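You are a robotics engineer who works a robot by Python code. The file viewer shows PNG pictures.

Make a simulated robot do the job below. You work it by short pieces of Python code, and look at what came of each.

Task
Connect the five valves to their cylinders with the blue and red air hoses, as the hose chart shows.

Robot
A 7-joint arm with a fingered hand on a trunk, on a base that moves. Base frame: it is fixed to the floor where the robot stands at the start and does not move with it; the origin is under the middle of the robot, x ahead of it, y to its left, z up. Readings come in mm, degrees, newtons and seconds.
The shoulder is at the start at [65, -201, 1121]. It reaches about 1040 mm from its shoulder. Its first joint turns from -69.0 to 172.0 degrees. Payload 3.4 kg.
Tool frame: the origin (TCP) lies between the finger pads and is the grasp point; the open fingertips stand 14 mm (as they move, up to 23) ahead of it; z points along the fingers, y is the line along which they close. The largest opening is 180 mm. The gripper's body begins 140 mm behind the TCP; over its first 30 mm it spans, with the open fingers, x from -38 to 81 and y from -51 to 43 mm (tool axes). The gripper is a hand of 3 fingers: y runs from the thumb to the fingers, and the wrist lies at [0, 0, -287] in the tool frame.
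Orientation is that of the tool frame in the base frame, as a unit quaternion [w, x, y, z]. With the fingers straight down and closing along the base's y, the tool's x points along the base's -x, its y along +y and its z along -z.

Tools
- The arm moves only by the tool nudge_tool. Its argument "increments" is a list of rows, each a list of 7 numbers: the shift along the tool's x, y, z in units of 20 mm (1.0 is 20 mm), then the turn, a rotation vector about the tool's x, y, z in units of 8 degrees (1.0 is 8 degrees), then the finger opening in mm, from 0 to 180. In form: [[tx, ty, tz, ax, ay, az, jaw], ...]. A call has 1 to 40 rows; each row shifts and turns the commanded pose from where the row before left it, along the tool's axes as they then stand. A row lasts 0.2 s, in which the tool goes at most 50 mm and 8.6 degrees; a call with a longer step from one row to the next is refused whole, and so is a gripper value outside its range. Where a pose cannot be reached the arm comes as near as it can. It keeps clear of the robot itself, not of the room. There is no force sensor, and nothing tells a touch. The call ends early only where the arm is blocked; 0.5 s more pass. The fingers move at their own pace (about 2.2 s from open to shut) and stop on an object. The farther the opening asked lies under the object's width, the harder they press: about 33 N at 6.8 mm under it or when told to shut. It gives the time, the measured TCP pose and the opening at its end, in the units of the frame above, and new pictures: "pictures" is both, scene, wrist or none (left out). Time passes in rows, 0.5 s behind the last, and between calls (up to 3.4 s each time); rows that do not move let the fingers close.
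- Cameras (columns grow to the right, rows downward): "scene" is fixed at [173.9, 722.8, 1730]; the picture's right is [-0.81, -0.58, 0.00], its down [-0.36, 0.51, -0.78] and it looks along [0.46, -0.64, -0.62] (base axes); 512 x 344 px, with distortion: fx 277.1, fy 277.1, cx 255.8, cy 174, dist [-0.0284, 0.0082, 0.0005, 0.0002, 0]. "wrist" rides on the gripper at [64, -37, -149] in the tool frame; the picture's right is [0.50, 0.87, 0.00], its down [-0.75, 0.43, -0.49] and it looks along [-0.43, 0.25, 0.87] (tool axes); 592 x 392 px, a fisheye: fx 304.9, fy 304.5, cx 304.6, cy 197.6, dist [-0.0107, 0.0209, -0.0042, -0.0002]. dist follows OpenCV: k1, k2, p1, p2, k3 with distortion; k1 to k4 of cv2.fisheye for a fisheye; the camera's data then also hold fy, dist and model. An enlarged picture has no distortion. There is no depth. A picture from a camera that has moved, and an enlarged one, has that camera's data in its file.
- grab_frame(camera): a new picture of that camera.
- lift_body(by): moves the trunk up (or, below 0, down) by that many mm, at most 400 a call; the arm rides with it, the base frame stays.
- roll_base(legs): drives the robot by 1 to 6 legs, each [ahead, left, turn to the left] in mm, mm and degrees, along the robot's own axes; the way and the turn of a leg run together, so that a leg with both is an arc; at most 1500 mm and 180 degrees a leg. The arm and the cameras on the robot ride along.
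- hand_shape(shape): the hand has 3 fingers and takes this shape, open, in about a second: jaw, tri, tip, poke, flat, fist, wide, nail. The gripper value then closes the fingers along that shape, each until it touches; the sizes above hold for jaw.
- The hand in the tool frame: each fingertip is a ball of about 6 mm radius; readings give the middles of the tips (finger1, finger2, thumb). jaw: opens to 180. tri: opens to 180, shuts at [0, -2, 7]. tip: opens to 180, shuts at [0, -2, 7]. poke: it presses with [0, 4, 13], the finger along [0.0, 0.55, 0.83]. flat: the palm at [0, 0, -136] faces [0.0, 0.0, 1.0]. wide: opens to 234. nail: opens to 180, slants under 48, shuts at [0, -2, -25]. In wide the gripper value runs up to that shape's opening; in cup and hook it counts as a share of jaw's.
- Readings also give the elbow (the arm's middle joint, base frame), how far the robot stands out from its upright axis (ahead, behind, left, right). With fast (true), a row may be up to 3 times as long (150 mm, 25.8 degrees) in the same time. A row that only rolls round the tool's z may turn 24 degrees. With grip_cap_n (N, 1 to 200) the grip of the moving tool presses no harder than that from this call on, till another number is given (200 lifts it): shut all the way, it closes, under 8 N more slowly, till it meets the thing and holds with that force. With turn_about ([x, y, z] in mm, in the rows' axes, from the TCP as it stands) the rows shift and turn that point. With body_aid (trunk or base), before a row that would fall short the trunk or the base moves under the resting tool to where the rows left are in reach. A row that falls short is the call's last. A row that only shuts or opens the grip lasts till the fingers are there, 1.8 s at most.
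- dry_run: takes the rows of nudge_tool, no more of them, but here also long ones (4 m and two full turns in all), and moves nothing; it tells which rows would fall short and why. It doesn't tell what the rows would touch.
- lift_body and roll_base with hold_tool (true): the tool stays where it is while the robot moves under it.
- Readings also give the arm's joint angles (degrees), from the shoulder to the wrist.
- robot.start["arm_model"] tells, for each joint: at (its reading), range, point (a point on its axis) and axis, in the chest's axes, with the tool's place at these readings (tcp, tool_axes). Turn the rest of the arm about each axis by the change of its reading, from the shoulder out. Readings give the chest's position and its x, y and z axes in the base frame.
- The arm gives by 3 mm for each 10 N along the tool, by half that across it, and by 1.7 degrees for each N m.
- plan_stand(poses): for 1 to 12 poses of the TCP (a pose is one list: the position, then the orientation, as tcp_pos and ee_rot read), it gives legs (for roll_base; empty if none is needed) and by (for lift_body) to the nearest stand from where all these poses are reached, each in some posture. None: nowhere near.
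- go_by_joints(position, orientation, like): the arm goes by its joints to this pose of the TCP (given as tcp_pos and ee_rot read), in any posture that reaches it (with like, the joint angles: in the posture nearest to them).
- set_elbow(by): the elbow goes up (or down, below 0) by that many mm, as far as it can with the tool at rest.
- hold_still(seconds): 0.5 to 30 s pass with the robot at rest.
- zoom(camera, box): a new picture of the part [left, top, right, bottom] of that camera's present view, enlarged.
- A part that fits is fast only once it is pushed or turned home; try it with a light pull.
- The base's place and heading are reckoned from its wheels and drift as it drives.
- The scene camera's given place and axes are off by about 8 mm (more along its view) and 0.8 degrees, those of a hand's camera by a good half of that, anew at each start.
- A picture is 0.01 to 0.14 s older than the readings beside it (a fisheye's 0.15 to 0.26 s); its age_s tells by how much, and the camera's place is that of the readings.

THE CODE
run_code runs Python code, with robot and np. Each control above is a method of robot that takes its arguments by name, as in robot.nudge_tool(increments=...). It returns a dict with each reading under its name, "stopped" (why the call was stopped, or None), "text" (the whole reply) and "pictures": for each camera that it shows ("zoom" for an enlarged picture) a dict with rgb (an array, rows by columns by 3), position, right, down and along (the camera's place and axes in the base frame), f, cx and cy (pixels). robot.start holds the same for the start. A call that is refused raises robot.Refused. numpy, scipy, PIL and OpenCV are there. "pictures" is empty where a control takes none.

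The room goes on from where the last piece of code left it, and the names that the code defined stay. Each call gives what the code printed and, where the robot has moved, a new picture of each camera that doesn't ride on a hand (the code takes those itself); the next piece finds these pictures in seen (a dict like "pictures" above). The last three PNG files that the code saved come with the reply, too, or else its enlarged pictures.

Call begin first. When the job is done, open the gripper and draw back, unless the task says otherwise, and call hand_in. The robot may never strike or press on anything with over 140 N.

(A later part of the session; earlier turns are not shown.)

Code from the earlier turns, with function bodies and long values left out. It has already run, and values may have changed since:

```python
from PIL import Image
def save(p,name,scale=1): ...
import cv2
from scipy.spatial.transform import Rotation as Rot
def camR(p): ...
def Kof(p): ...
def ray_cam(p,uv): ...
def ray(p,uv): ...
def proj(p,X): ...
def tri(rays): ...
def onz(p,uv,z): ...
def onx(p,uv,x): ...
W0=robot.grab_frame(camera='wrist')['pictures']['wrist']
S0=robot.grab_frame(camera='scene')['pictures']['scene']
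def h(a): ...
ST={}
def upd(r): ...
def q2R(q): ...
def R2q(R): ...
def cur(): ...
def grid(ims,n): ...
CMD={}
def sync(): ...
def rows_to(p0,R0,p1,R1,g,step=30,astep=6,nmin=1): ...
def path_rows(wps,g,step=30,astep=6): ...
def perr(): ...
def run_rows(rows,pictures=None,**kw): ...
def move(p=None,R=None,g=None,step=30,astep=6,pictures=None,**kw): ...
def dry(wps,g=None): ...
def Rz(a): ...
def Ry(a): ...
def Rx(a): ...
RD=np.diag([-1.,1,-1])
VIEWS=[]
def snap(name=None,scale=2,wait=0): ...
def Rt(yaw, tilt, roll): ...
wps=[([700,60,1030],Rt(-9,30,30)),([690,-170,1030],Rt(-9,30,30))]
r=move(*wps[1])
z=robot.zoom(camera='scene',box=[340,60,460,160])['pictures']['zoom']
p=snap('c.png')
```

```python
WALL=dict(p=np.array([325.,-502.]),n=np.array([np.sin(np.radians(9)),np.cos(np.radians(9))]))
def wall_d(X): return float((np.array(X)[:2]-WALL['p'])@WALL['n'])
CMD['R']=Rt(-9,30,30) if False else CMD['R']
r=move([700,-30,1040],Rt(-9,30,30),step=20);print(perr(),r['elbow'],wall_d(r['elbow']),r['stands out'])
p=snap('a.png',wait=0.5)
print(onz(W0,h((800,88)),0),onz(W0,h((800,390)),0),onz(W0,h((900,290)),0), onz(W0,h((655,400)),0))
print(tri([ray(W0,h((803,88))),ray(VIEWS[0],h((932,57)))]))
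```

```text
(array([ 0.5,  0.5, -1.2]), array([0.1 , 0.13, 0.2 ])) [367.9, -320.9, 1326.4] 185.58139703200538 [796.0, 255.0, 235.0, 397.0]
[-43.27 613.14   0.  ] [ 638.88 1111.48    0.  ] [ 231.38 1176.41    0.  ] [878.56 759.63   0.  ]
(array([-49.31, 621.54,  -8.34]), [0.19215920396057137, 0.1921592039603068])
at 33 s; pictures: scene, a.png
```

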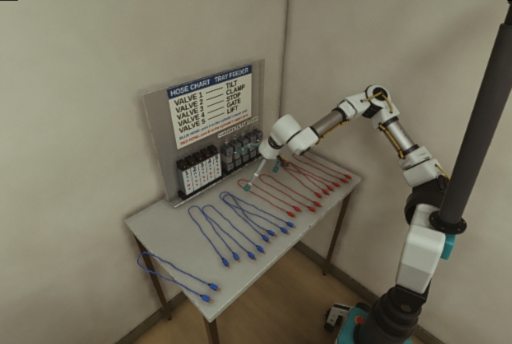

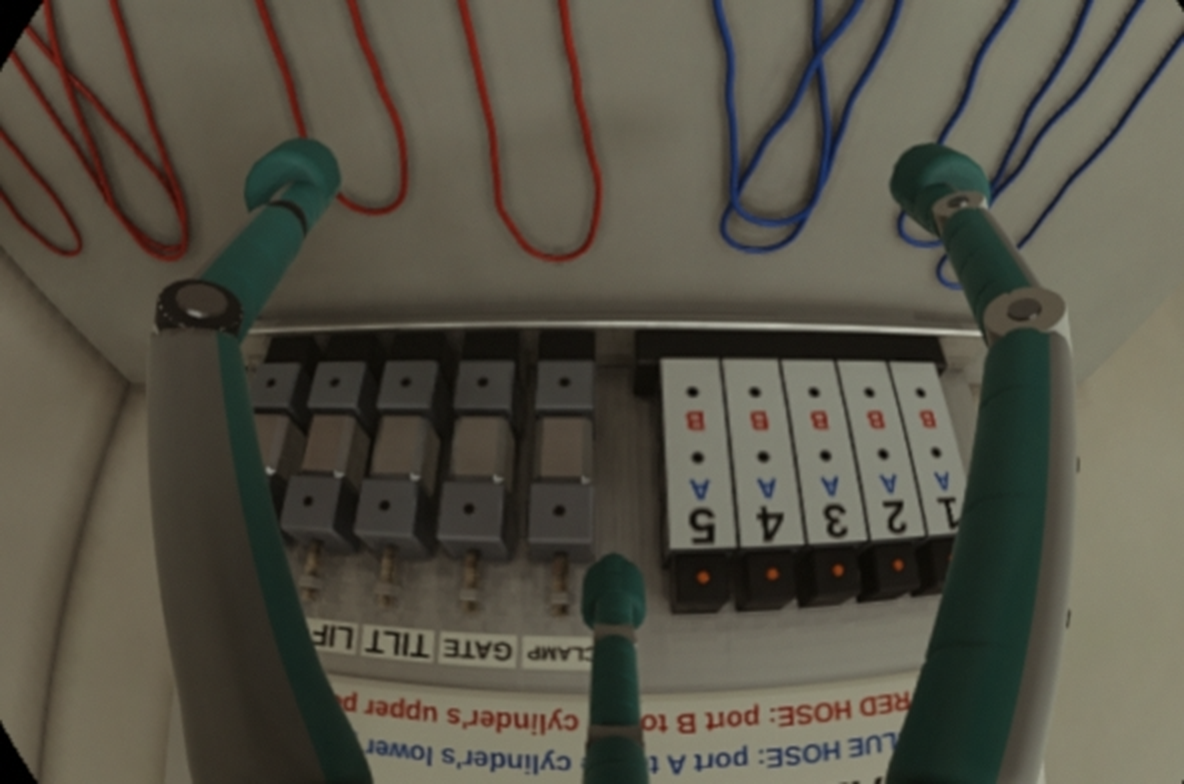

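```python
def refine_dark(p,uv,rad=4):
    g=p['rgb'].astype(float).mean(2)
    u,v=uv
    for it in range(3):
        x0,y0=int(round(u)),int(round(v))
        ys,xs=np.mgrid[y0-rad-1:y0+rad+2,x0-rad-1:x0+rad+2]
        P=g[ys,xs]; d=np.hypot(xs-u,ys-v)
        bg=np.median(P[(d>rad-0.5)&(d<rad+1.5)])
        w=np.clip(bg*0.9-P,0,None)*(d<=rad+0.3)
        if w.sum()<=0: return np.array([u,v])
        u,v=(w*xs).sum()/w.sum(),(w*ys).sum()/w.sum()
    return np.array([u,v])
print(len(VIEWS))
OBS={1:{'1B':(798,416),'2B':(739,416),'3B':(678,416),'4B':(614,416),'5B':(551,416),'1A':(808,480),'2A':(747,482),'3A':(682,483),'4A':(614,483),'5A':(548,482),'CLAMPl':(430,406),'GATEl':(358,406),'TILTl':(293,405),'CLAMPu':(413,530),'GATEu':(335,525)},
2:{'5B':(875,401),'4B':(928,401),'5A':(890,465),'4A':(944,464),'CLAMPl':(756,391),'GATEl':(672,391),'TILTl':(586,391),'LIFTl':(501,391),'STOPl':(420,391),'CLAMPu':(772,523),'GATEu':(679,526),'TILTu':(584,526),'LIFTu':(489,524),'STOPu':(399,521)},
3:{'1B':(920,392),'2B':(869,392),'3B':(813,392),'4B':(754,392),'5B':(692,392),'1A':(936,452),'2A':(883,454),'3A':(825,456),'4A':(763,457),'5A':(697,457),'CLAMPl':(564,382),'GATEl':(482,382),'TILTl':(405,382),'LIFTl':(334,382),'STOPl':(271,382),'CLAMPu':(559,510),'GATEu':(468,509),'TILTu':(384,505),'LIFTu':(308,501)}}
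OB={k:{n:refine_dark(VIEWS[k],h(u)) for n,u in o.items()} for k,o in OBS.items()}
names=sorted({n for o in OB.values() for n in o})
PT={}
for n in names:
    rs=[ray(VIEWS[k],o[n]) for k,o in OB.items() if n in o]
    if len(rs)>1:
        X,e=tri(rs);PT[n]=X;print(n,X,np.round(e,2))
```

```text
4
1A [922.13 153.53 982.17] [0.14 0.14]
1B [922.14 153.78 936.44] [0.13 0.13]
2A [915.5  113.51 982.05] [0.11 0.11]
2B [915.56 113.7  936.28] [0.09 0.09]
3A [908.94  73.49 981.94] [0.14 0.14]
3B [909.05  73.72 936.11] [0.08 0.08]
4A [900.13  33.62 982.71] [0.24 0.17 0.38]
4B [900.01  33.76 937.47] [0.22 0.17 0.37]
5A [893.63  -6.07 982.59] [0.24 0.18 0.4 ]
5B [893.7   -5.89 937.25] [0.28 0.22 0.47]
CLAMPl [880.79 -85.17 929.96] [0.28 0.2  0.44]
CLAMPu [ 880.54  -85.46 1015.5 ] [0.29 0.21 0.46]
GATEl [ 871.97 -136.64  930.1 ] [0.36 0.26 0.56]
GATEu [ 871.92 -136.88 1015.39] [0.29 0.19 0.45]
LIFTl [ 852.5  -238.1   931.58] [0.17 0.17]
LIFTu [ 852.77 -238.31 1015.96] [0.03 0.03]
STOPl [ 843.9  -288.59  931.69] [0.1 0.1]
TILTl [ 863.53 -187.97  929.91] [0.34 0.25 0.49]
TILTu [ 861.8  -187.75 1015.87] [0.05 0.05]
at 33 s; pictures: none, as the robot has not moved
```

```python
def gmove(p=None,R=None,g=None,step=30,astep=6,wps=None,minclear=125,**kw):
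    # guarded move: short calls when the elbow is near the wall
    if wps is None: wps=[(CMD['p'] if p is None else p, CMD['R'] if R is None else R)]
    if g is None:g=CMD['g']
    rows=path_rows(wps,g,step,astep); r=None
    while rows:
        d=wall_d(ST['elbow'])
        n=int(np.clip((d-minclear)/30,1,12))
        r=run_rows(rows[:n],**kw);rows=rows[n:]
        d2=wall_d(ST['elbow'])
        if d2<minclear and d2<d-0.5: raise RuntimeError('elbow near wall %s %.0f'%(ST['elbow'],d2))
    return r
r=gmove([560,200,1000],Rt(-9,0,30));print(perr(),r['elbow'],r['joint angles'])
r=gmove([560,200,930],Rt(-9,0,30));print(perr(),r['elbow'],r['joint angles'])
p=snap('a.png',wait=0.5)
r=gmove([560,290,930],Rt(-9,0,30));print(perr(),r['elbow'],r['joint angles'])
p=snap('b.png',wait=0.5)
```

```text
(array([0.2, 1.6, 0. ]), array([-0.04, -0.11, -0.01])) [405.1, -134.5, 1291.8] [125.3, -5.2, -97.0, 78.1, 117.8, -87.0, 30.0]
(array([-0.1,  0.1, -2.1]), array([ 0.15,  0.07, -0.01])) [418.8, -140.2, 1266.6] [122.7, -4.7, -102.2, 83.1, 115.6, -79.7, 32.0]
(array([-1.9,  1.4, -3. ]), array([ 0.04,  0.11, -0.01])) [395.2, -40.3, 1234.0] [122.0, -19.8, -100.1, 62.8, 116.9, -84.5, 28.5]
at 40 s; pictures: scene, a.png, b.png
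```

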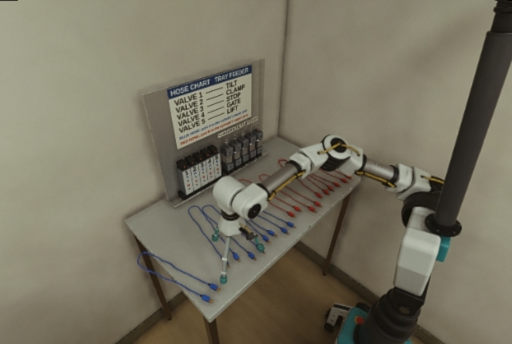

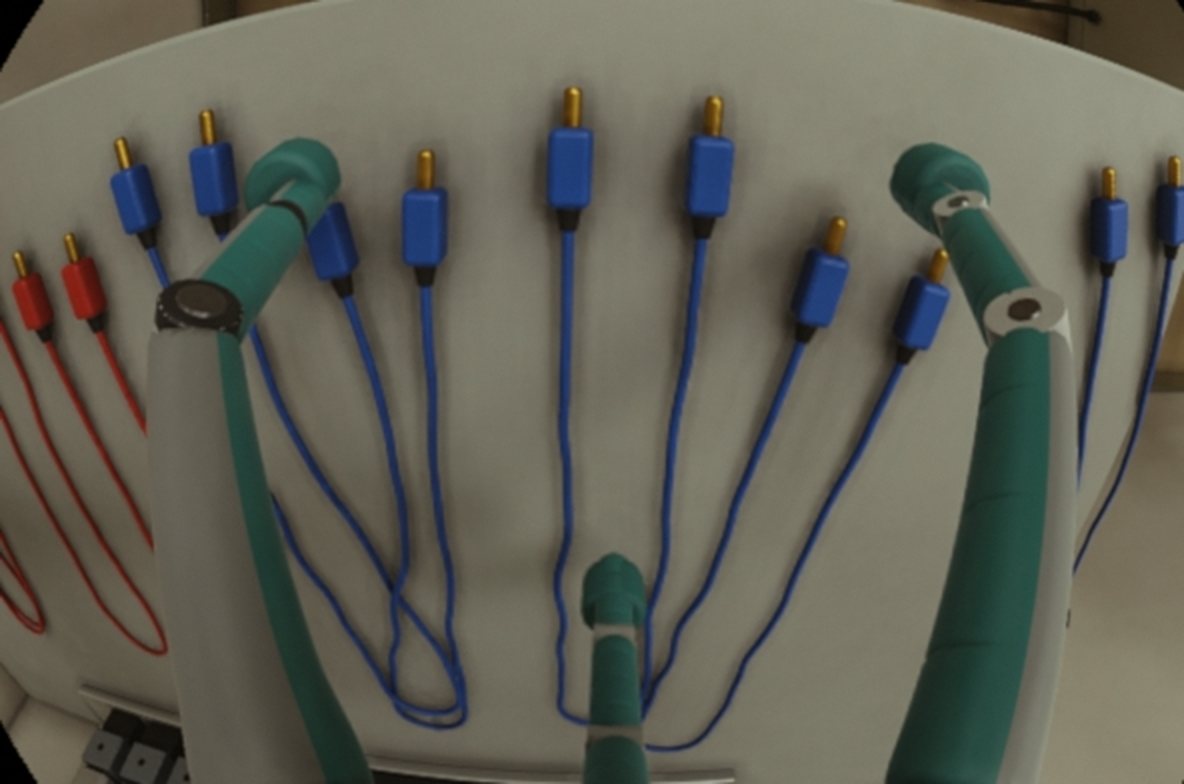

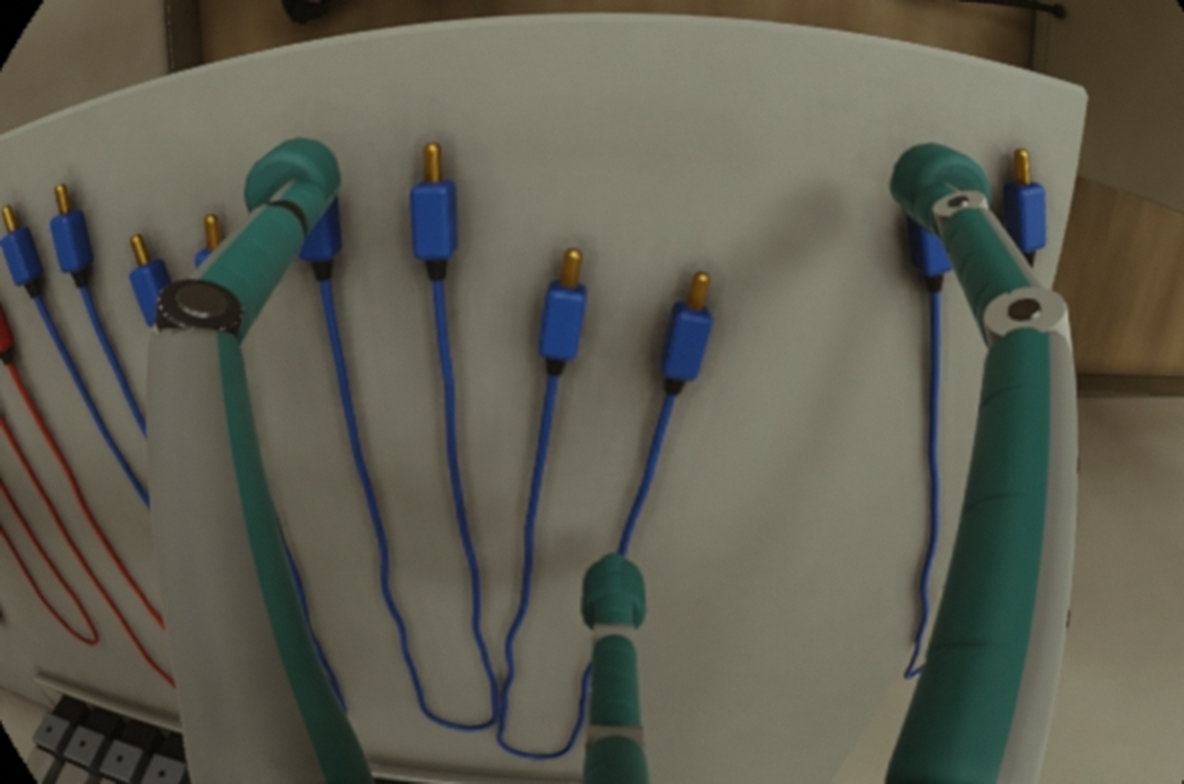

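```python
for a,b in [((713,98),(432,145)),((703,238),(437,279)),((838,218),(573,251)),((803,341),(554,375)),((940,251),(702,273))]:
    print(tri([ray(VIEWS[4],h(a)),ray(VIEWS[5],h(b))]))
z=robot.zoom(camera='wrist',box=[170,60,270,150])['pictures']['zoom'];save(z,'a.png',2);Z1=z;print({k:v for k,v in z.items() if k!='rgb'},z['rgb'].shape)
z=robot.zoom(camera='wrist',box=[255,110,375,210])['pictures']['zoom'];save(z,'b.png',2);Z2=z
z=robot.zoom(camera='scene',box=[195,255,245,305])['pictures']['zoom'];save(z,'c.png',2);Z3=z
```

```text
(array([496.72, 244.14, 877.84]), [0.06318370817310907, 0.06318370817310129])
(array([542.76, 235.01, 880.04]), [0.23813578734457705, 0.23813578734462423])
(array([541.66, 283.54, 878.63]), [0.11684562015919613, 0.11684562015903996])
(array([586.07, 268.36, 880.59]), [0.021046917769828227, 0.021046917769750848])
(array([557.32, 326.03, 877.04]), [0.474602154178224, 0.47460215417840035])
{'position': array([ 488.3,  303.8, 1077.8]), 'right': array([0.16, 0.99, 0.  ]), 'down': array([ 0.86, -0.14,  0.49]), 'along': array([ 0.48, -0.07, -0.87]), 'f': 1490.5, 'cx': 762.9, 'cy': 804.2, 'age_s': 0.221} (592, 592, 3)
at 40 s; pictures: a.png, b.png, c.png
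```

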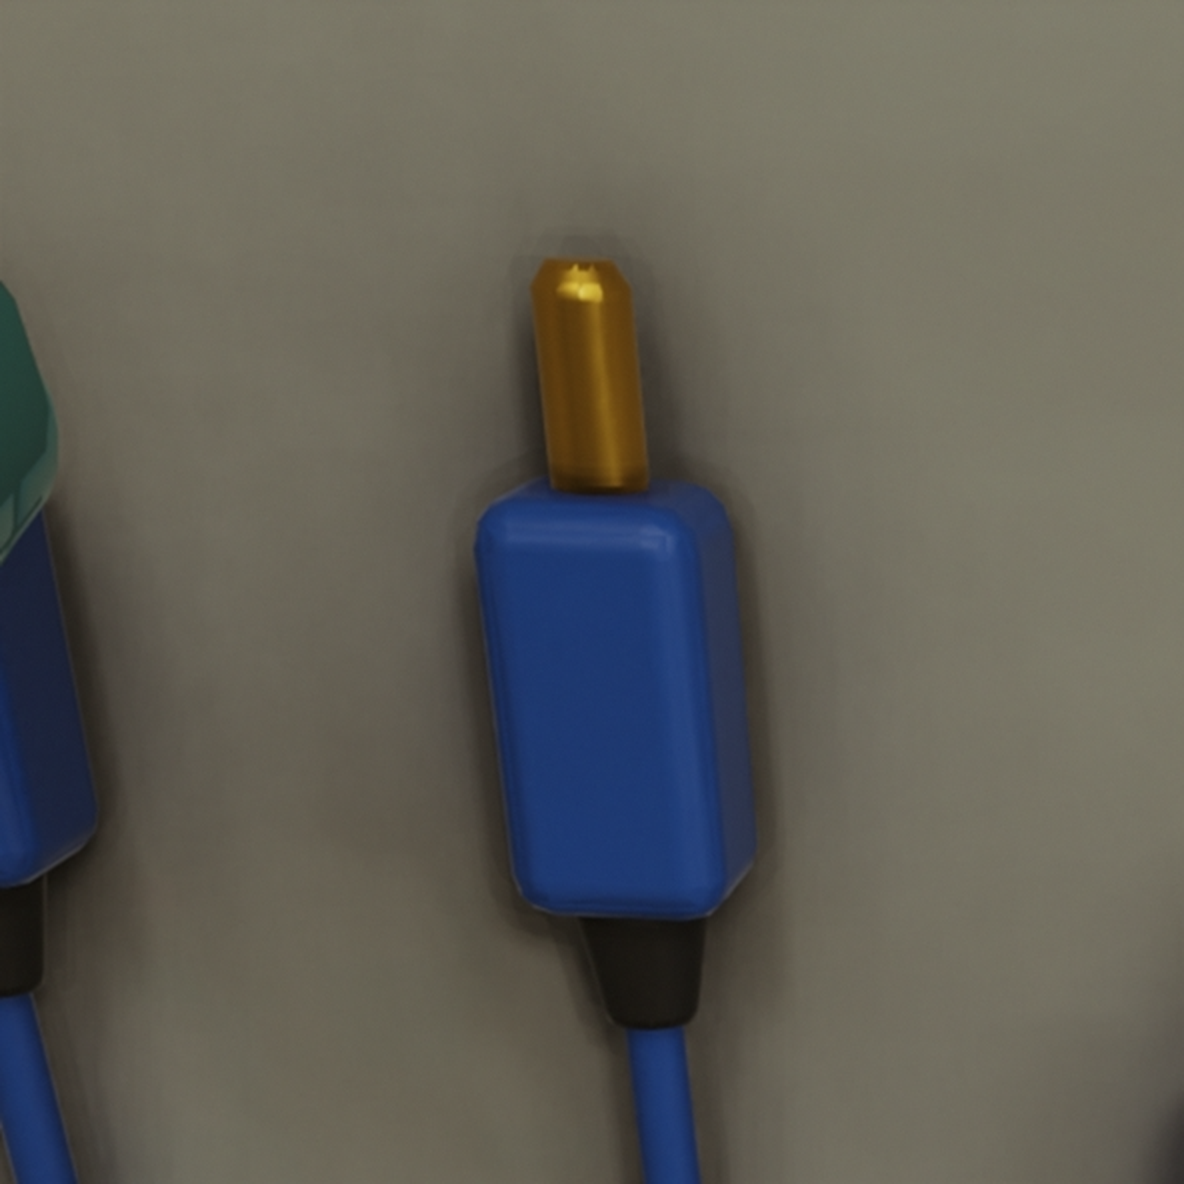

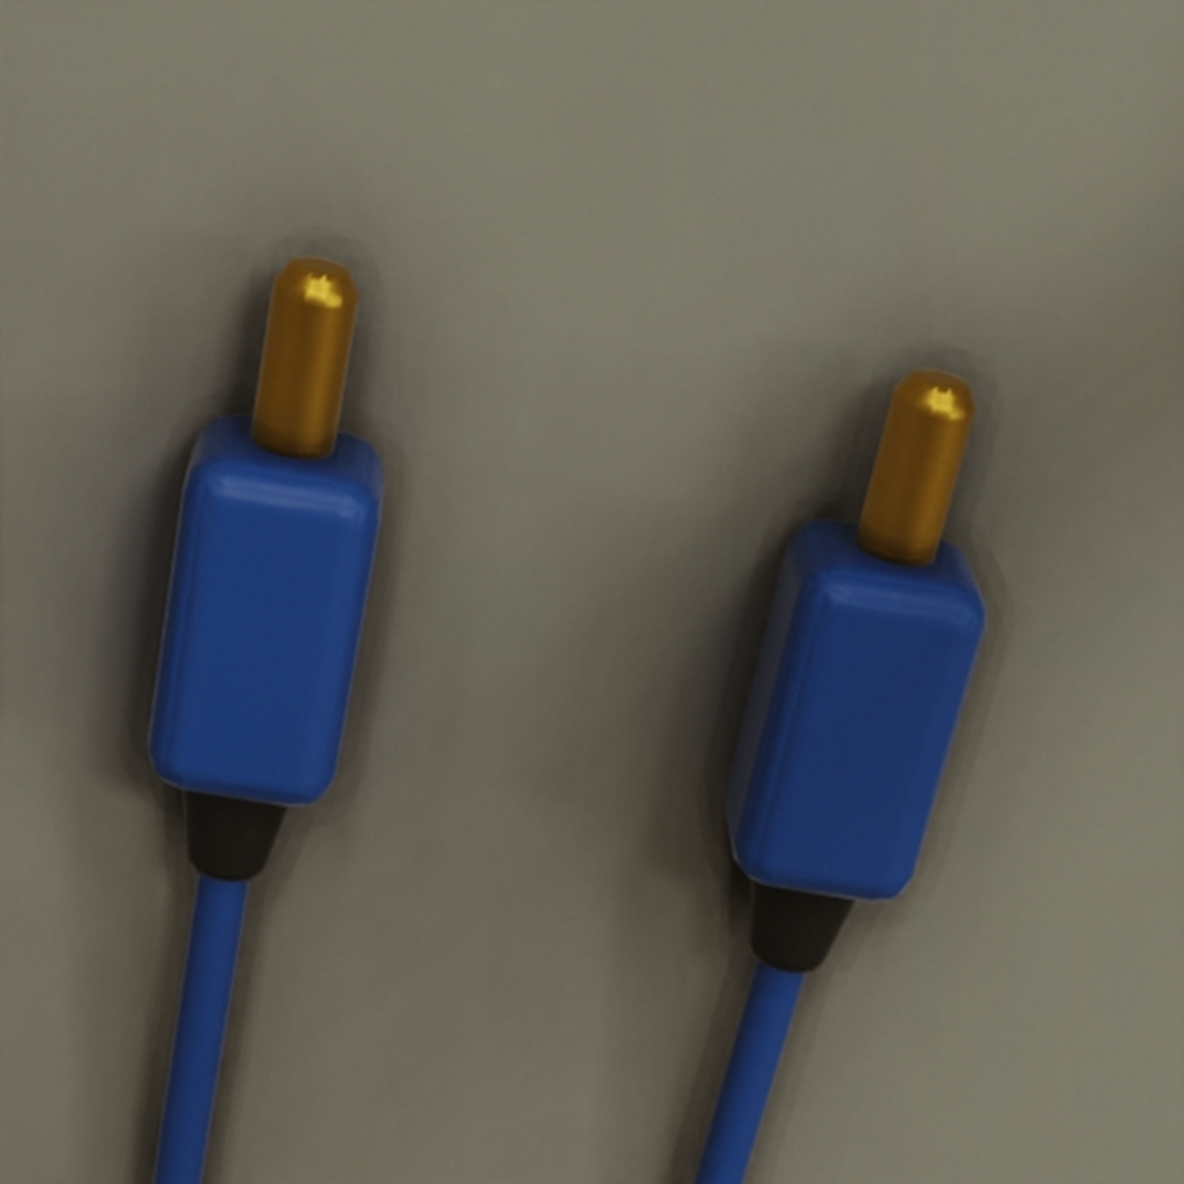

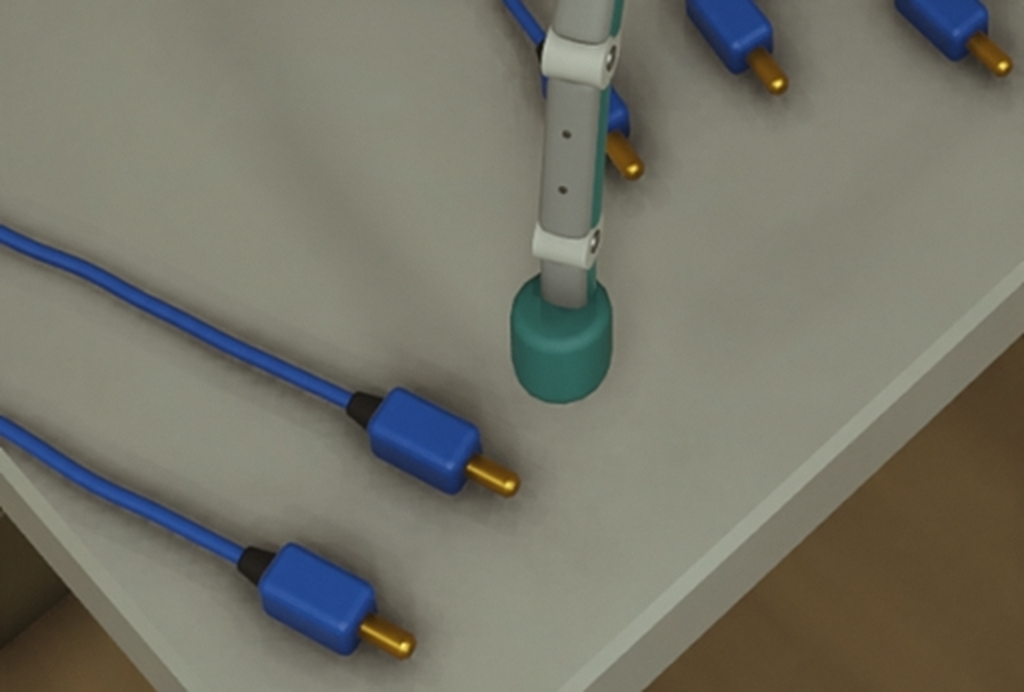

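```python
r=gmove([520,200,1150],Rt(0,0,0));
r=gmove([420,250,1200],Rt(90,20,-60));print(r['joint angles'],r['elbow'])
p=snap('a.png',wait=0.5)
```

```text
[119.9, -2.0, -56.3, 91.9, 110.2, -100.4, -134.7] [414.6, -161.7, 1280.4]
at 51 s; pictures: scene, a.png
```

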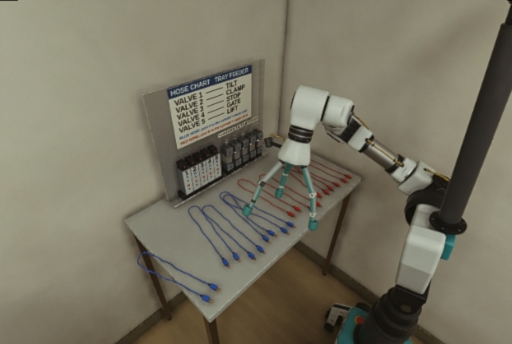

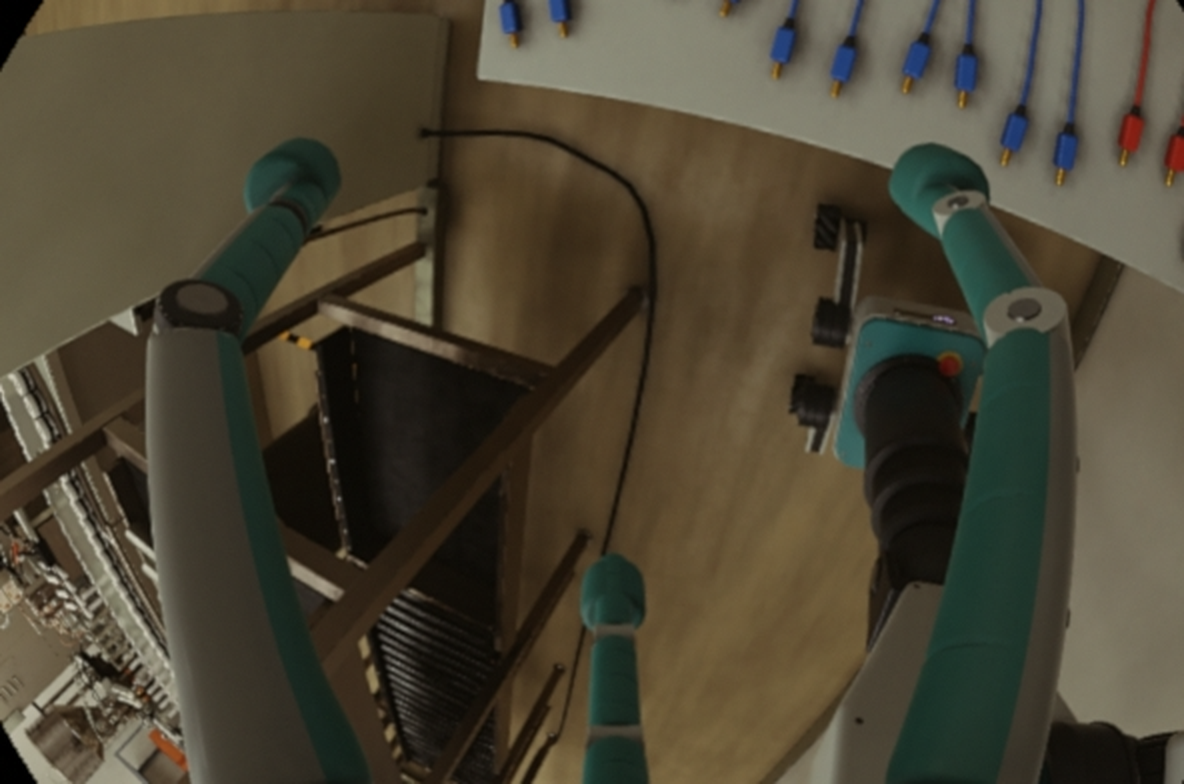

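```python
for a in [(640,290),(652,250),(648,350),(625,460),(608,545),(583,535),(630,185),(813,225),(795,400)]:
    print(a,onz(p,h(a),0))
r=gmove([420,50,1200],Rt(0,0,0));print(r['joint angles'],r['elbow'],r['stands out'])
```

```text
(640, 290) [-11.23 608.49   0.  ]
(652, 250) [ 93.6  580.84   0.  ]
(648, 350) [-169.49  583.86    0.  ]
(625, 460) [-525.47  640.63    0.  ]
(608, 545) [-878.94  692.98    0.  ]
(583, 535) [-862.28  779.23    0.  ]
(630, 185) [246.54 637.01   0.  ]
(813, 225) [199.36 214.81   0.  ]
(795, 400) [-239.87  200.13    0.  ]
[141.8, 18.0, -79.7, 99.4, 136.0, -103.0, 0.9] [328.9, -291.2, 1385.0] [512.0, 255.0, 235.0, 359.0]
at 60 s; pictures: scene
```

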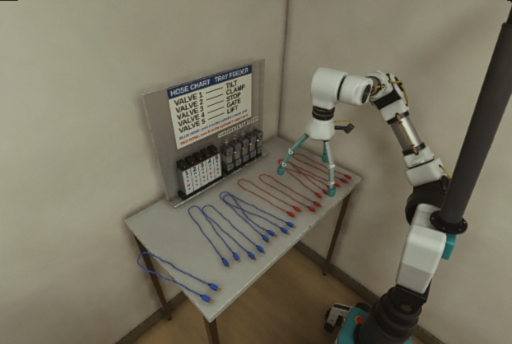

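```python
r=upd(robot.roll_base(legs=[[50,210,0],[0,0,-9]]));print(r['text']);sync()
```

```text
clock: 62.7
tcp_pos: [473.1, 198.6, 1199.4]
ee_rot: [0.0, 0.081, 0.997, -0.002]
grip_width: 180.1
shape: jaw
fingertips: [[82.9, 47.8, 8.5], [-83.2, 48.5, 8.1], [0.4, -96.8, 6.8]]
joint angles: [142.0, 17.2, -79.8, 99.0, 135.8, -103.1, 1.1]
elbow: [330.4, -121.3, 1390.5]
trunk travel left (down, up): [-232.0, 311.0]
robot x, y, heading: [53.3, 211.5, -9.3]
stands out: [511.0, 279.0, 266.0, 354.0]
chest position: [96.8, 203.0, 1126.6]
chest axes: [[0.9753, -0.1621, -0.1499], [0.1643, 0.9864, 0.0025], [0.1474, -0.027, 0.9887]]
at 63 s; pictures: scene
```

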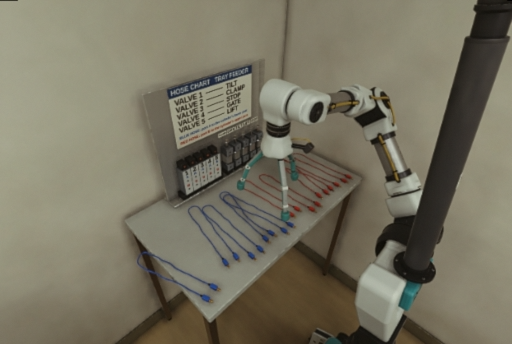

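```python
YAW=-9.5
nB=np.array([np.cos(np.radians(YAW)),np.sin(np.radians(YAW)),0]);uB=np.array([-nB[1],nB[0],0]);zB=np.array([0,0,1.])
OBd=np.array([893.6,-6,0])
def B(back,left,z): return OBd-nB*back+uB*left+zB*z
def toB(X): 
    d=np.array(X)-OBd; return np.stack([-d@nB,d@uB,d@zB],-1)
PT['STOPu']=PT['STOPl']+[0,0,85]
CAL=[]
poses=[(B(150,0,1030),Rt(YAW,35,30)),(B(130,-150,1020),Rt(YAW,45,0)),(B(130,-150,1020),Rt(YAW,50,-60)),(B(130,60,1020),Rt(YAW,50,-90)),(B(130,60,1010),Rt(YAW,70,-150)),(B(130,-150,1010),Rt(YAW,70,-150)),
(B(130,-60,1030),Rt(YAW+25,60,-120)),(B(130,-60,1030),Rt(YAW-25,60,-120)),(B(130,-60,1030),Rt(YAW,50,-30)),(B(130,-60,1030),Rt(YAW,50,60))]
print(dry(poses)['text'])
```

```text
every row is in reach
fingertips at the last pose, as now bent (base frame): [[777.0, 47.0, 1025.0], [806.0, -104.0, 1088.0], [699.0, -87.0, 961.0]]
at 63 s; pictures: scene
```

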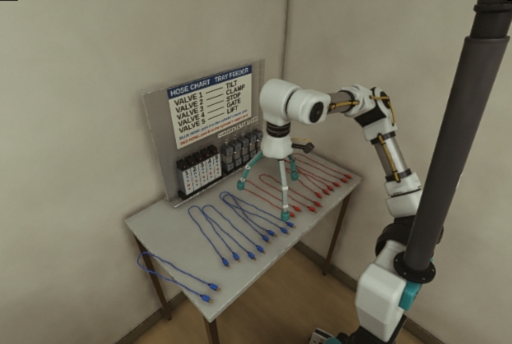

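```python
gmove(g=80)
for P,R in poses:
    r=gmove(P,R,g=80); p=snap(wait=0.6); CAL.append(p); print(perr(),r['joint angles'],round(wall_d(r['elbow'])))
def mark(p,pts,s=1,col=(255,255,0)):
    im=cv2.resize(p['rgb'],None,fx=s,fy=s,interpolation=cv2.INTER_CUBIC).copy()
    for u in np.array(pts).reshape(-1,2):
        if np.all(np.abs(u)<5000): cv2.circle(im,(int(round((u[0]+.5)*s-.5)),int(round((u[1]+.5)*s-.5))),3,col,1)
    return im
Image.fromarray(grid([mark(p,proj(p,list(PT.values()))) for p in CAL[:6]],2)).save('a.png')
Image.fromarray(grid([mark(p,proj(p,list(PT.values()))) for p in CAL[6:]],2)).save('b.png')
```

```text
(array([-1.56, -2.96,  1.2 ]), array([ 0.11, -0.19,  0.05])) [124.4, 35.1, -104.7, 112.6, 75.0, -74.8, 20.6] 267
(array([-2.23, -4.61, -0.4 ]), array([ 0.03, -0.31,  0.09])) [123.9, 56.2, -110.9, 120.4, 58.8, -65.2, -16.6] 158
(array([-0.23, -3.01, -0.3 ]), array([ 0.01,  0.01, -0.08])) [128.6, 56.1, -120.7, 123.1, 50.1, -60.1, -68.7] 156
(array([ 0.61, -2.33,  2.2 ]), array([ 0.22, -0.24, -0.23])) [129.8, 26.4, -120.2, 116.8, 54.6, -66.4, -77.0] 314
(array([ 0.81, -3.83, -2.1 ]), array([ 0.12, -0.22, -0.09])) [123.4, 26.7, -127.0, 122.9, 21.6, -77.5, -119.8] 312
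(array([-1.63, -3.41, -1.2 ]), array([ 0.06, -0.23, -0.01])) [116.5, 61.6, -124.1, 127.6, 7.7, -60.1, -138.4] 137
(array([-1.08, -4.58,  0.4 ]), array([ 0.08, -0.09,  0.29])) [122.2, 59.9, -118.0, 123.5, 40.0, -36.9, -141.1] 141
(array([-0.48, -2.98,  1.4 ]), array([0.35, 0.14, 0.14])) [122.3, 31.4, -113.7, 119.3, 45.9, -94.2, -95.2] 288
(array([-0.38, -3.38, -1.2 ]), array([-0.09, -0.14,  0.2 ])) [107.3, 47.0, -90.8, 122.3, 48.2, -79.6, -40.8] 200
(array([-0.58, -4.68,  0.  ]), array([-0.02,  0.1 , -0.21])) [94.2, 44.5, -74.9, 121.8, 44.4, -88.1, 42.9] 212
at 122 s; pictures: scene, a.png, b.png
```

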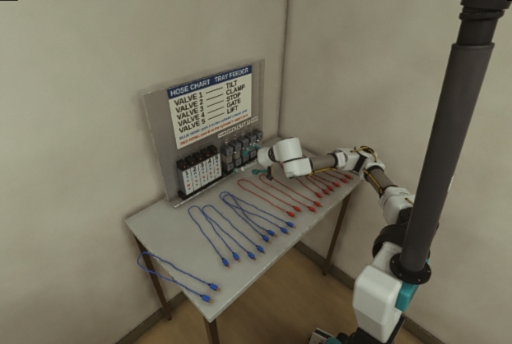

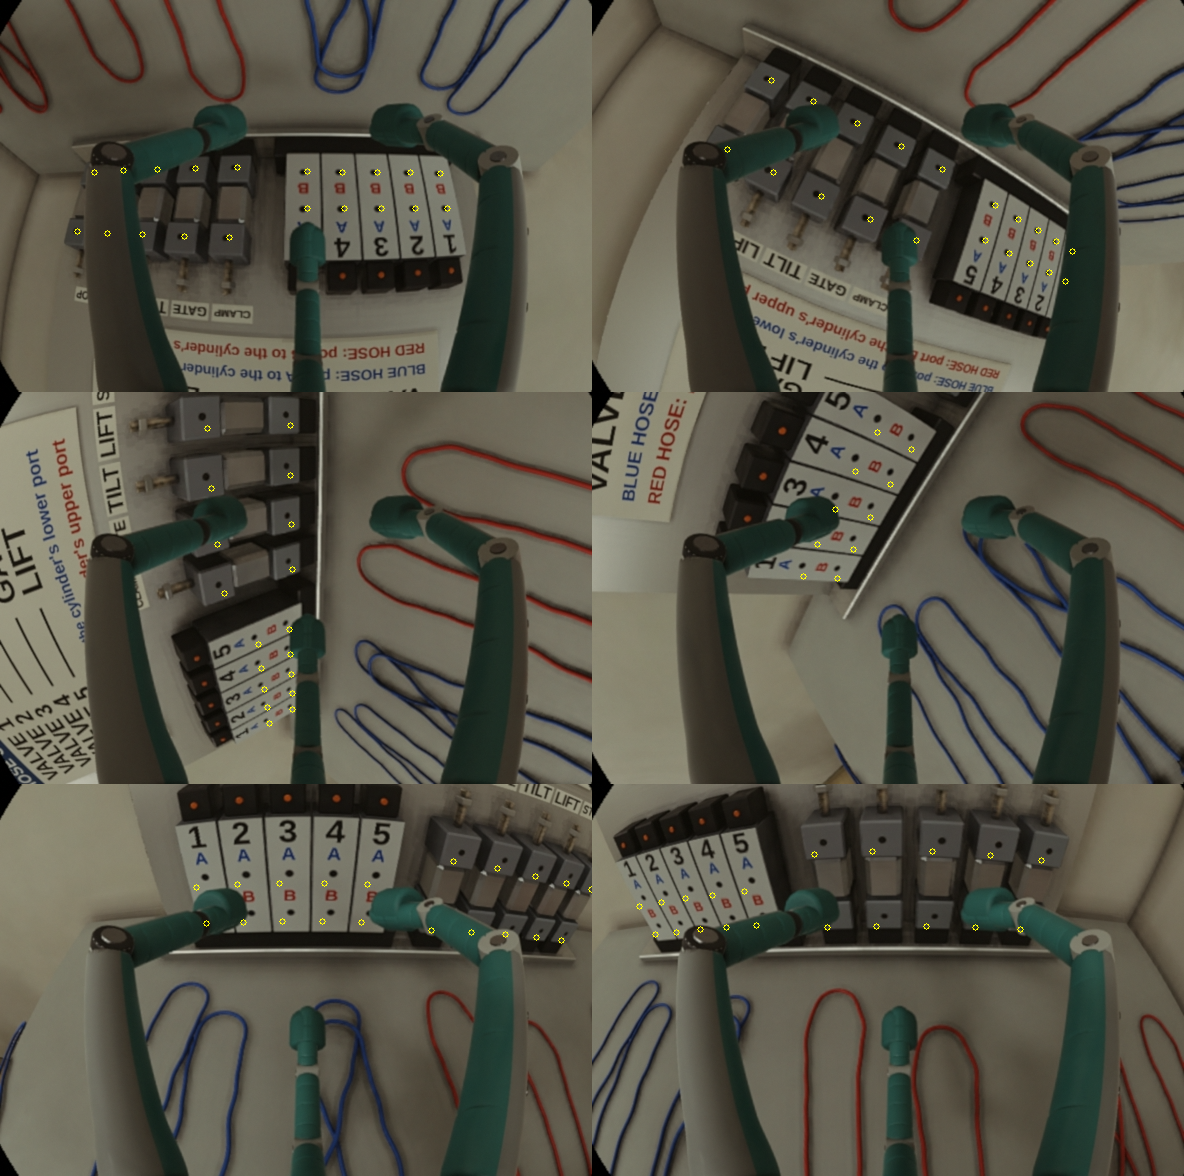

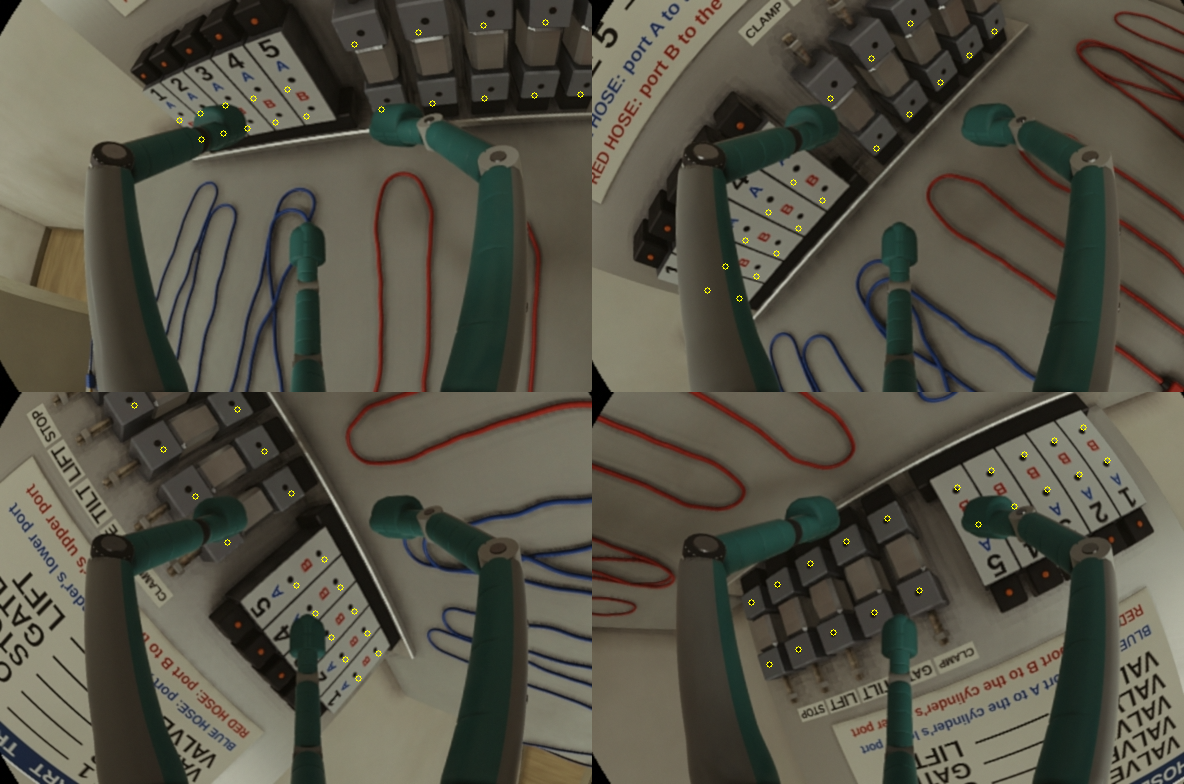

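```python
from scipy import ndimage as ndi
from scipy.optimize import least_squares
def hole_cands(p):
    rgb=p['rgb'].astype(float); g=rgb.max(2)
    c=ndi.gaussian_filter(g,1.0)
    out=[]
    mn=(c==ndi.minimum_filter(c,7))
    ys,xs=np.nonzero(mn)
    ang=np.linspace(0,2*np.pi,16,endpoint=False)
    for y,x in zip(ys,xs):
        if not(8<x<g.shape[1]-9 and 8<y<g.shape[0]-9): continue
        for rad in (4.5,6.5):
            ring=ndi.map_coordinates(c,[y+rad*np.sin(ang),x+rad*np.cos(ang)],order=1)
            m=np.median(ring)
            if c[y,x]<0.55*m and ring.min()>0.72*m and m>35:
                col=rgb[y-6:y+7,x-6:x+7].reshape(-1,3)
                if np.max(col[:,1]-col[:,0])<14 and np.max(col[:,2]-col[:,0])<25:
                    out.append(refine_dark(p,(x,y),int(rad)))
                break
    return np.array(out).reshape(-1,2)
names=sorted(PT)
def match(p,pred,tol=4,maxshift=22):
    C=hole_cands(p);best=None
    for c in C:
        for u in pred:
            s=c-u
            if np.linalg.norm(s)>maxshift: continue
            D=np.linalg.norm(pred[:,None]+s-C[None],axis=2).min(1); sc=np.clip(1-D/6,0,None).sum()
            if best is None or sc>best[0]: best=(sc,s)
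    if best is None: return {}
    D=np.linalg.norm(pred[:,None]+best[1]-C[None],axis=2)
    return {i:C[D[i].argmin()] for i in range(len(pred)) if D[i].min()<tol}
P0=np.array([PT[n] for n in names])
M=[match(p,proj(p,P0),tol=6) for p in CAL];print([len(m) for m in M])
def corr(p,he):
    q=dict(p);R=camR(p);q['position']=p['position']+R@he[:3];R2=R@Rot.from_rotvec(np.radians(he[3:6])).as_matrix()
    q['right'],q['down'],q['along']=R2.T;return q
def res(x):
    he=x[:6];Pp=x[6:66].reshape(-1,3);out=[]
    for k,(p,m) in enumerate(zip(CAL,M)):
        d=x[66+6*k:72+6*k]
        q=corr(corr(p,he),d);idx=list(m);out.append(((proj(q,Pp[idx])-np.array([m[i] for i in idx]))/0.2).ravel())
        out.append(d/np.array([.4,.4,.4,.1,.1,.1]))
    return np.concatenate(out)
x0=np.r_[np.zeros(6),P0.ravel(),np.zeros(6*len(CAL))]
s=least_squares(res,x0,loss='soft_l1',f_scale=2);print(s.x[:6],np.sqrt(np.mean(s.fun**2)))
print(s.x[66:].reshape(-1,6))
for n,X in zip(names,s.x[6:66].reshape(-1,3)):print(n,X,toB(X))
```

```text
[15, 15, 15, 9, 13, 15, 13, 15, 14, 18]
[-1.44  4.87 -2.28 -0.11 -0.02 -0.2 ] 0.3769744495926117
[[-0.01  0.03  0.25 -0.04 -0.    0.03]
 [-0.28 -0.05  0.22  0.05 -0.17 -0.06]
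 [ 0.2  -0.12  0.27  0.03  0.12 -0.1 ]
 [ 0.38  0.27 -0.24 -0.1   0.08  0.  ]
 [-0.07 -0.35  0.49  0.05 -0.05  0.05]
 [-0.12  0.27 -0.76 -0.02 -0.03  0.02]
 [ 0.07 -0.5   0.65  0.09 -0.05  0.07]
 [-0.24 -0.11  0.1   0.02 -0.03 -0.01]
 [ 0.18  0.09 -0.54 -0.01  0.04  0.02]
 [-0.09  0.44 -0.62 -0.07  0.08 -0.03]]
1A [918.7  146.42 989.18] [  0.4  154.47 989.18]
1B [918.5  146.25 944.09] [  0.57 154.27 944.09]
2A [912.24 106.8  989.12] [  0.23 114.33 989.12]
2B [912.1  106.73 944.  ] [  0.36 114.24 944.  ]
3A [905.57  67.1  989.14] [  0.26  74.07 989.14]
3B [905.61  67.13 943.95] [  0.22  74.11 943.95]
4A [899.03  27.46 989.11] [  0.17  33.9  989.11]
4B [899.16  27.49 943.95] [  0.05  33.94 943.95]
5A [892.48 -12.16 989.09] [  0.09  -6.26 989.09]
5B [892.69 -12.15 943.9 ] [ -0.12  -6.21 943.9 ]
CLAMPl [879.71 -91.37 936.76] [ -0.39 -86.5  936.76]
CLAMPu [ 879.29  -91.43 1022.17] [   0.01  -86.62 1022.17]
GATEl [ 871.1  -142.79  936.82] [  -0.38 -138.62  936.82]
GATEu [ 870.94 -142.86 1022.11] [  -0.24 -138.73 1022.11]
LIFTl [ 854.15 -245.74  936.74] [  -0.66 -242.97  936.74]
LIFTu [ 853.95 -245.68 1022.08] [  -0.46 -242.93 1022.08]
STOPl [ 845.66 -297.14  936.8 ] [  -0.77 -295.06  936.8 ]
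STOPu [ 845.02 -296.63 1022.2 ] [  -0.05 -294.66 1022.2 ]
TILTl [ 862.58 -194.25  936.88] [  -0.48 -190.79  936.88]
TILTu [ 862.3  -194.23 1022.11] [  -0.19 -190.81 1022.11]
at 122 s; pictures: none, as the robot has not moved
```

```python
CYL=['CLAMP','GATE','TILT','LIFT','STOP']
LOC={}
for k in range(1,6): LOC[f'{k}B']=(40.*(5-k),0.);LOC[f'{k}A']=(40.*(5-k),45.)
for i,c in enumerate(CYL): LOC[c+'l']=(-80.-52*i,-7.);LOC[c+'u']=(-80.-52*i,78.)
def portsX(b):
    n=np.array([np.cos(np.radians(b[3])),np.sin(np.radians(b[3])),0]);u=np.array([-n[1],n[0],0])
    return np.array([b[:3]+u*LOC[k][0]+zB*LOC[k][1] for k in names])
def res(x):
    he=x[:6];Pp=portsX(x[6:10]);out=[]
    for k,(p,m) in enumerate(zip(CAL,M)):
        d=x[10+6*k:16+6*k]
        q=corr(corr(p,he),d);idx=list(m);out.append(((proj(q,Pp[idx])-np.array([m[i] for i in idx]))/0.15).ravel())
        out.append(d/np.array([.4,.4,.4,.1,.1,.1]))
    return np.concatenate(out)
s=least_squares(res,np.r_[s.x[:6],892.6,-12.1,944,-9.35,np.zeros(60)],loss='soft_l1',f_scale=2);print(s.x[:10],np.sqrt(np.mean(s.fun**2)));print(s.x[10:].reshape(-1,6).std(0))
HE=s.x[:6].copy();BD=s.x[6:10].copy()
YAW=BD[3];nB=np.array([np.cos(np.radians(YAW)),np.sin(np.radians(YAW)),0]);uB=np.array([-nB[1],nB[0],0]);OBd=np.array([BD[0],BD[1],0])
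PT=dict(zip(names,portsX(BD)))
print(ST['elbow'])
r=upd(robot.set_elbow(by=150));print(r['text'],perr())
```

```text
[ -1.54   4.78  -1.67  -0.12   0.03  -0.26 891.92 -12.14 943.96  -9.25] 0.4668004164836808
[0.3  0.3  0.57 0.04 0.09 0.05]
[334.5, -289.1, 1095.7]
clock: 123.6
tcp_pos: [754.2, -47.6, 1030.8]
ee_rot: [0.383, 0.516, 0.744, 0.181]
grip_width: 79.4
shape: jaw
fingertips: [[40.3, 22.4, 6.8], [-39.5, 22.8, 6.7], [0.2, -46.1, 7.0]]
joint angles: [129.8, 45.1, -116.3, 123.1, 53.4, -66.7, 59.2]
elbow: [298.1, -287.7, 1246.1]
trunk travel left (down, up): [-220.0, 322.0]
robot x, y, heading: [53.5, 211.4, -9.3]
stands out: [777.0, 279.0, 266.0, 538.0]
chest position: [100.7, 200.1, 1113.2]
chest axes: [[0.9727, -0.1614, -0.1667], [0.1644, 0.9864, 0.0041], [0.1638, -0.0314, 0.986]] (array([-1.28, -3.88,  0.8 ]), array([ 0.  , -0.15,  0.03]))
at 124 s; pictures: scene
```

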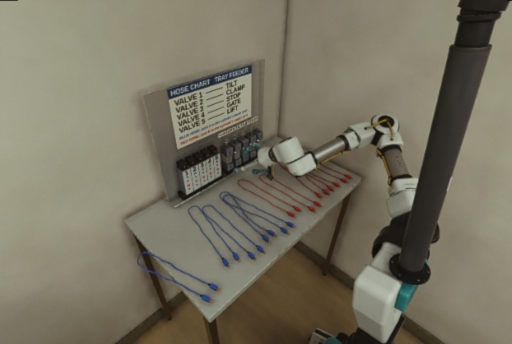

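```python
AM=robot.start['arm_model']
def fk(q,chest=None,axes=None):
    T=np.eye(4);pts=[]
    for i in range(7):
        a=np.array(AM['axis'][i]);a=a/np.linalg.norm(a);pt=np.array(AM['point'][i])
        pts.append(T[:3,:3]@pt+T[:3,3])
        Rj=Rot.from_rotvec(a*np.radians(q[i]-AM['at'][i])).as_matrix();Tj=np.eye(4);Tj[:3,:3]=Rj;Tj[:3,3]=pt-Rj@pt;T=T@Tj
    p=T[:3,:3]@np.array(AM['tcp'])+T[:3,3];R=T[:3,:3]@np.array(AM['tool_axes']).T
    c=np.array(ST['chest position'] if chest is None else chest);A=np.array(ST['chest axes'] if axes is None else axes).T
    return c+A@p,A@R,np.array(pts)@A.T+c
r=upd(robot.set_elbow(by=150));print(r['elbow'],r['joint angles'],r['stands out'],perr())
print(fk(ST['joint angles']),cur())
```

```text
[272.6, -222.4, 1361.6] [151.8, 32.7, -145.5, 123.0, 54.8, -45.9, 74.1] [779.0, 279.0, 266.0, 481.0] (array([-0.18, -3.68,  0.2 ]), array([ 0.15, -0.02, -0.12]))
(array([ 753.19,  -46.25, 1031.63]), array([[-0.17,  0.63,  0.76],
       [ 0.91,  0.4 , -0.13],
       [-0.38,  0.67, -0.64]]), array([[  98.81,   75.2 , 1111.59],
       [  86.54,    1.32, 1111.42],
       [ 134.67,  -70.09, 1188.18],
       [ 276.11, -226.32, 1359.06],
       [ 363.83, -167.13, 1306.56],
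       [ 536.06,   -9.35, 1215.99],
       [ 577.65,  -16.41, 1180.63]])) (array([ 755.3,  -47.4, 1030.2]), array([[-0.17,  0.63,  0.76],
       [ 0.91,  0.4 , -0.13],
       [-0.38,  0.66, -0.64]]))
at 125 s; pictures: scene
```

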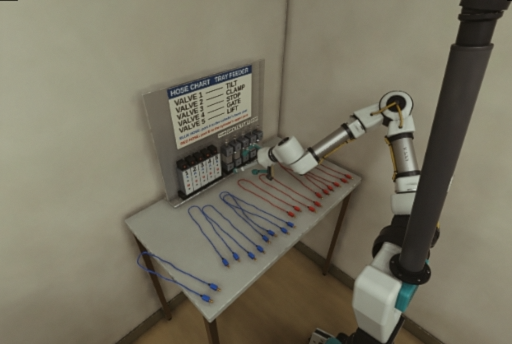

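```python
def wsnap(name=None,scale=2,wait=0):
    p=snap(name,scale,wait);return corr(p,HE)
def wzoom(X,half=45,base=None):
    # enlarged wrist picture round world point X
    if base is None: base=wcam()
    uv=proj(base,X); box=[uv[0]-half,uv[1]-half,uv[0]+half,uv[1]+half]
    dx=max(0,-box[0])-max(0,box[2]-591);dy=max(0,-box[1])-max(0,box[3]-391)
    box=[float(box[0]+dx),float(box[1]+dy),float(box[2]+dx),float(box[3]+dy)]
    z=dict(robot.zoom(camera='wrist',box=box)['pictures']['zoom']);z['tcp'],z['R']=cur();z['tips']=np.array(ST['fingertips'])
    return corr(z,HE)
CT=np.mean([p['R'].T@(p['position']-p['tcp']) for p in CAL],0);CR=Rot.from_matrix([p['R'].T@camR(p) for p in CAL]).mean().as_matrix()
print(CT,CR,np.std([p['R'].T@(p['position']-p['tcp']) for p in CAL],0))
def wcam(P=None,R=None):
    if P is None:P,R=cur()
    q={k:W0[k] for k in('f','fy','cx','cy','dist','model')};q['position']=P+R@CT;q['right'],q['down'],q['along']=(R@CR).T
    return corr(q,HE)
r=gmove(wps=[([620,150,1050],Rt(YAW,10,30)),([560,270,950],Rt(YAW,0,30))],g=180);print(r['joint angles'],r['elbow'])
pA=wsnap('a.png',wait=0.6)
Xp=np.array([563,270,885.])
ZA=wzoom(Xp,50);save(ZA,'b.png')
r=gmove([560,270,950],Rt(YAW,0,-60));pB=wsnap(wait=0.6);ZB=wzoom(Xp,50)
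r=gmove([560,270,990],Rt(YAW-90,25,60));pC=wsnap(wait=0.6);ZC=wzoom(Xp,50)
Image.fromarray(grid([ZB['rgb'],ZC['rgb']],2)).save('c.png');print(r['joint angles'],r['elbow'])
```

```text
[  63.92  -36.87 -148.91] [[ 0.5  -0.75 -0.43]
 [ 0.87  0.43  0.25]
 [-0.   -0.49  0.87]] [0.85 0.82 0.74]
[133.8, 4.7, -106.5, 103.4, 122.5, -71.5, 28.1] [399.7, -48.9, 1337.3]
[112.4, -7.9, -85.9, 81.6, 110.9, -114.7, -172.3] [450.5, 26.1, 1224.6]
at 141 s; pictures: scene, a.png, b.png, c.png
```

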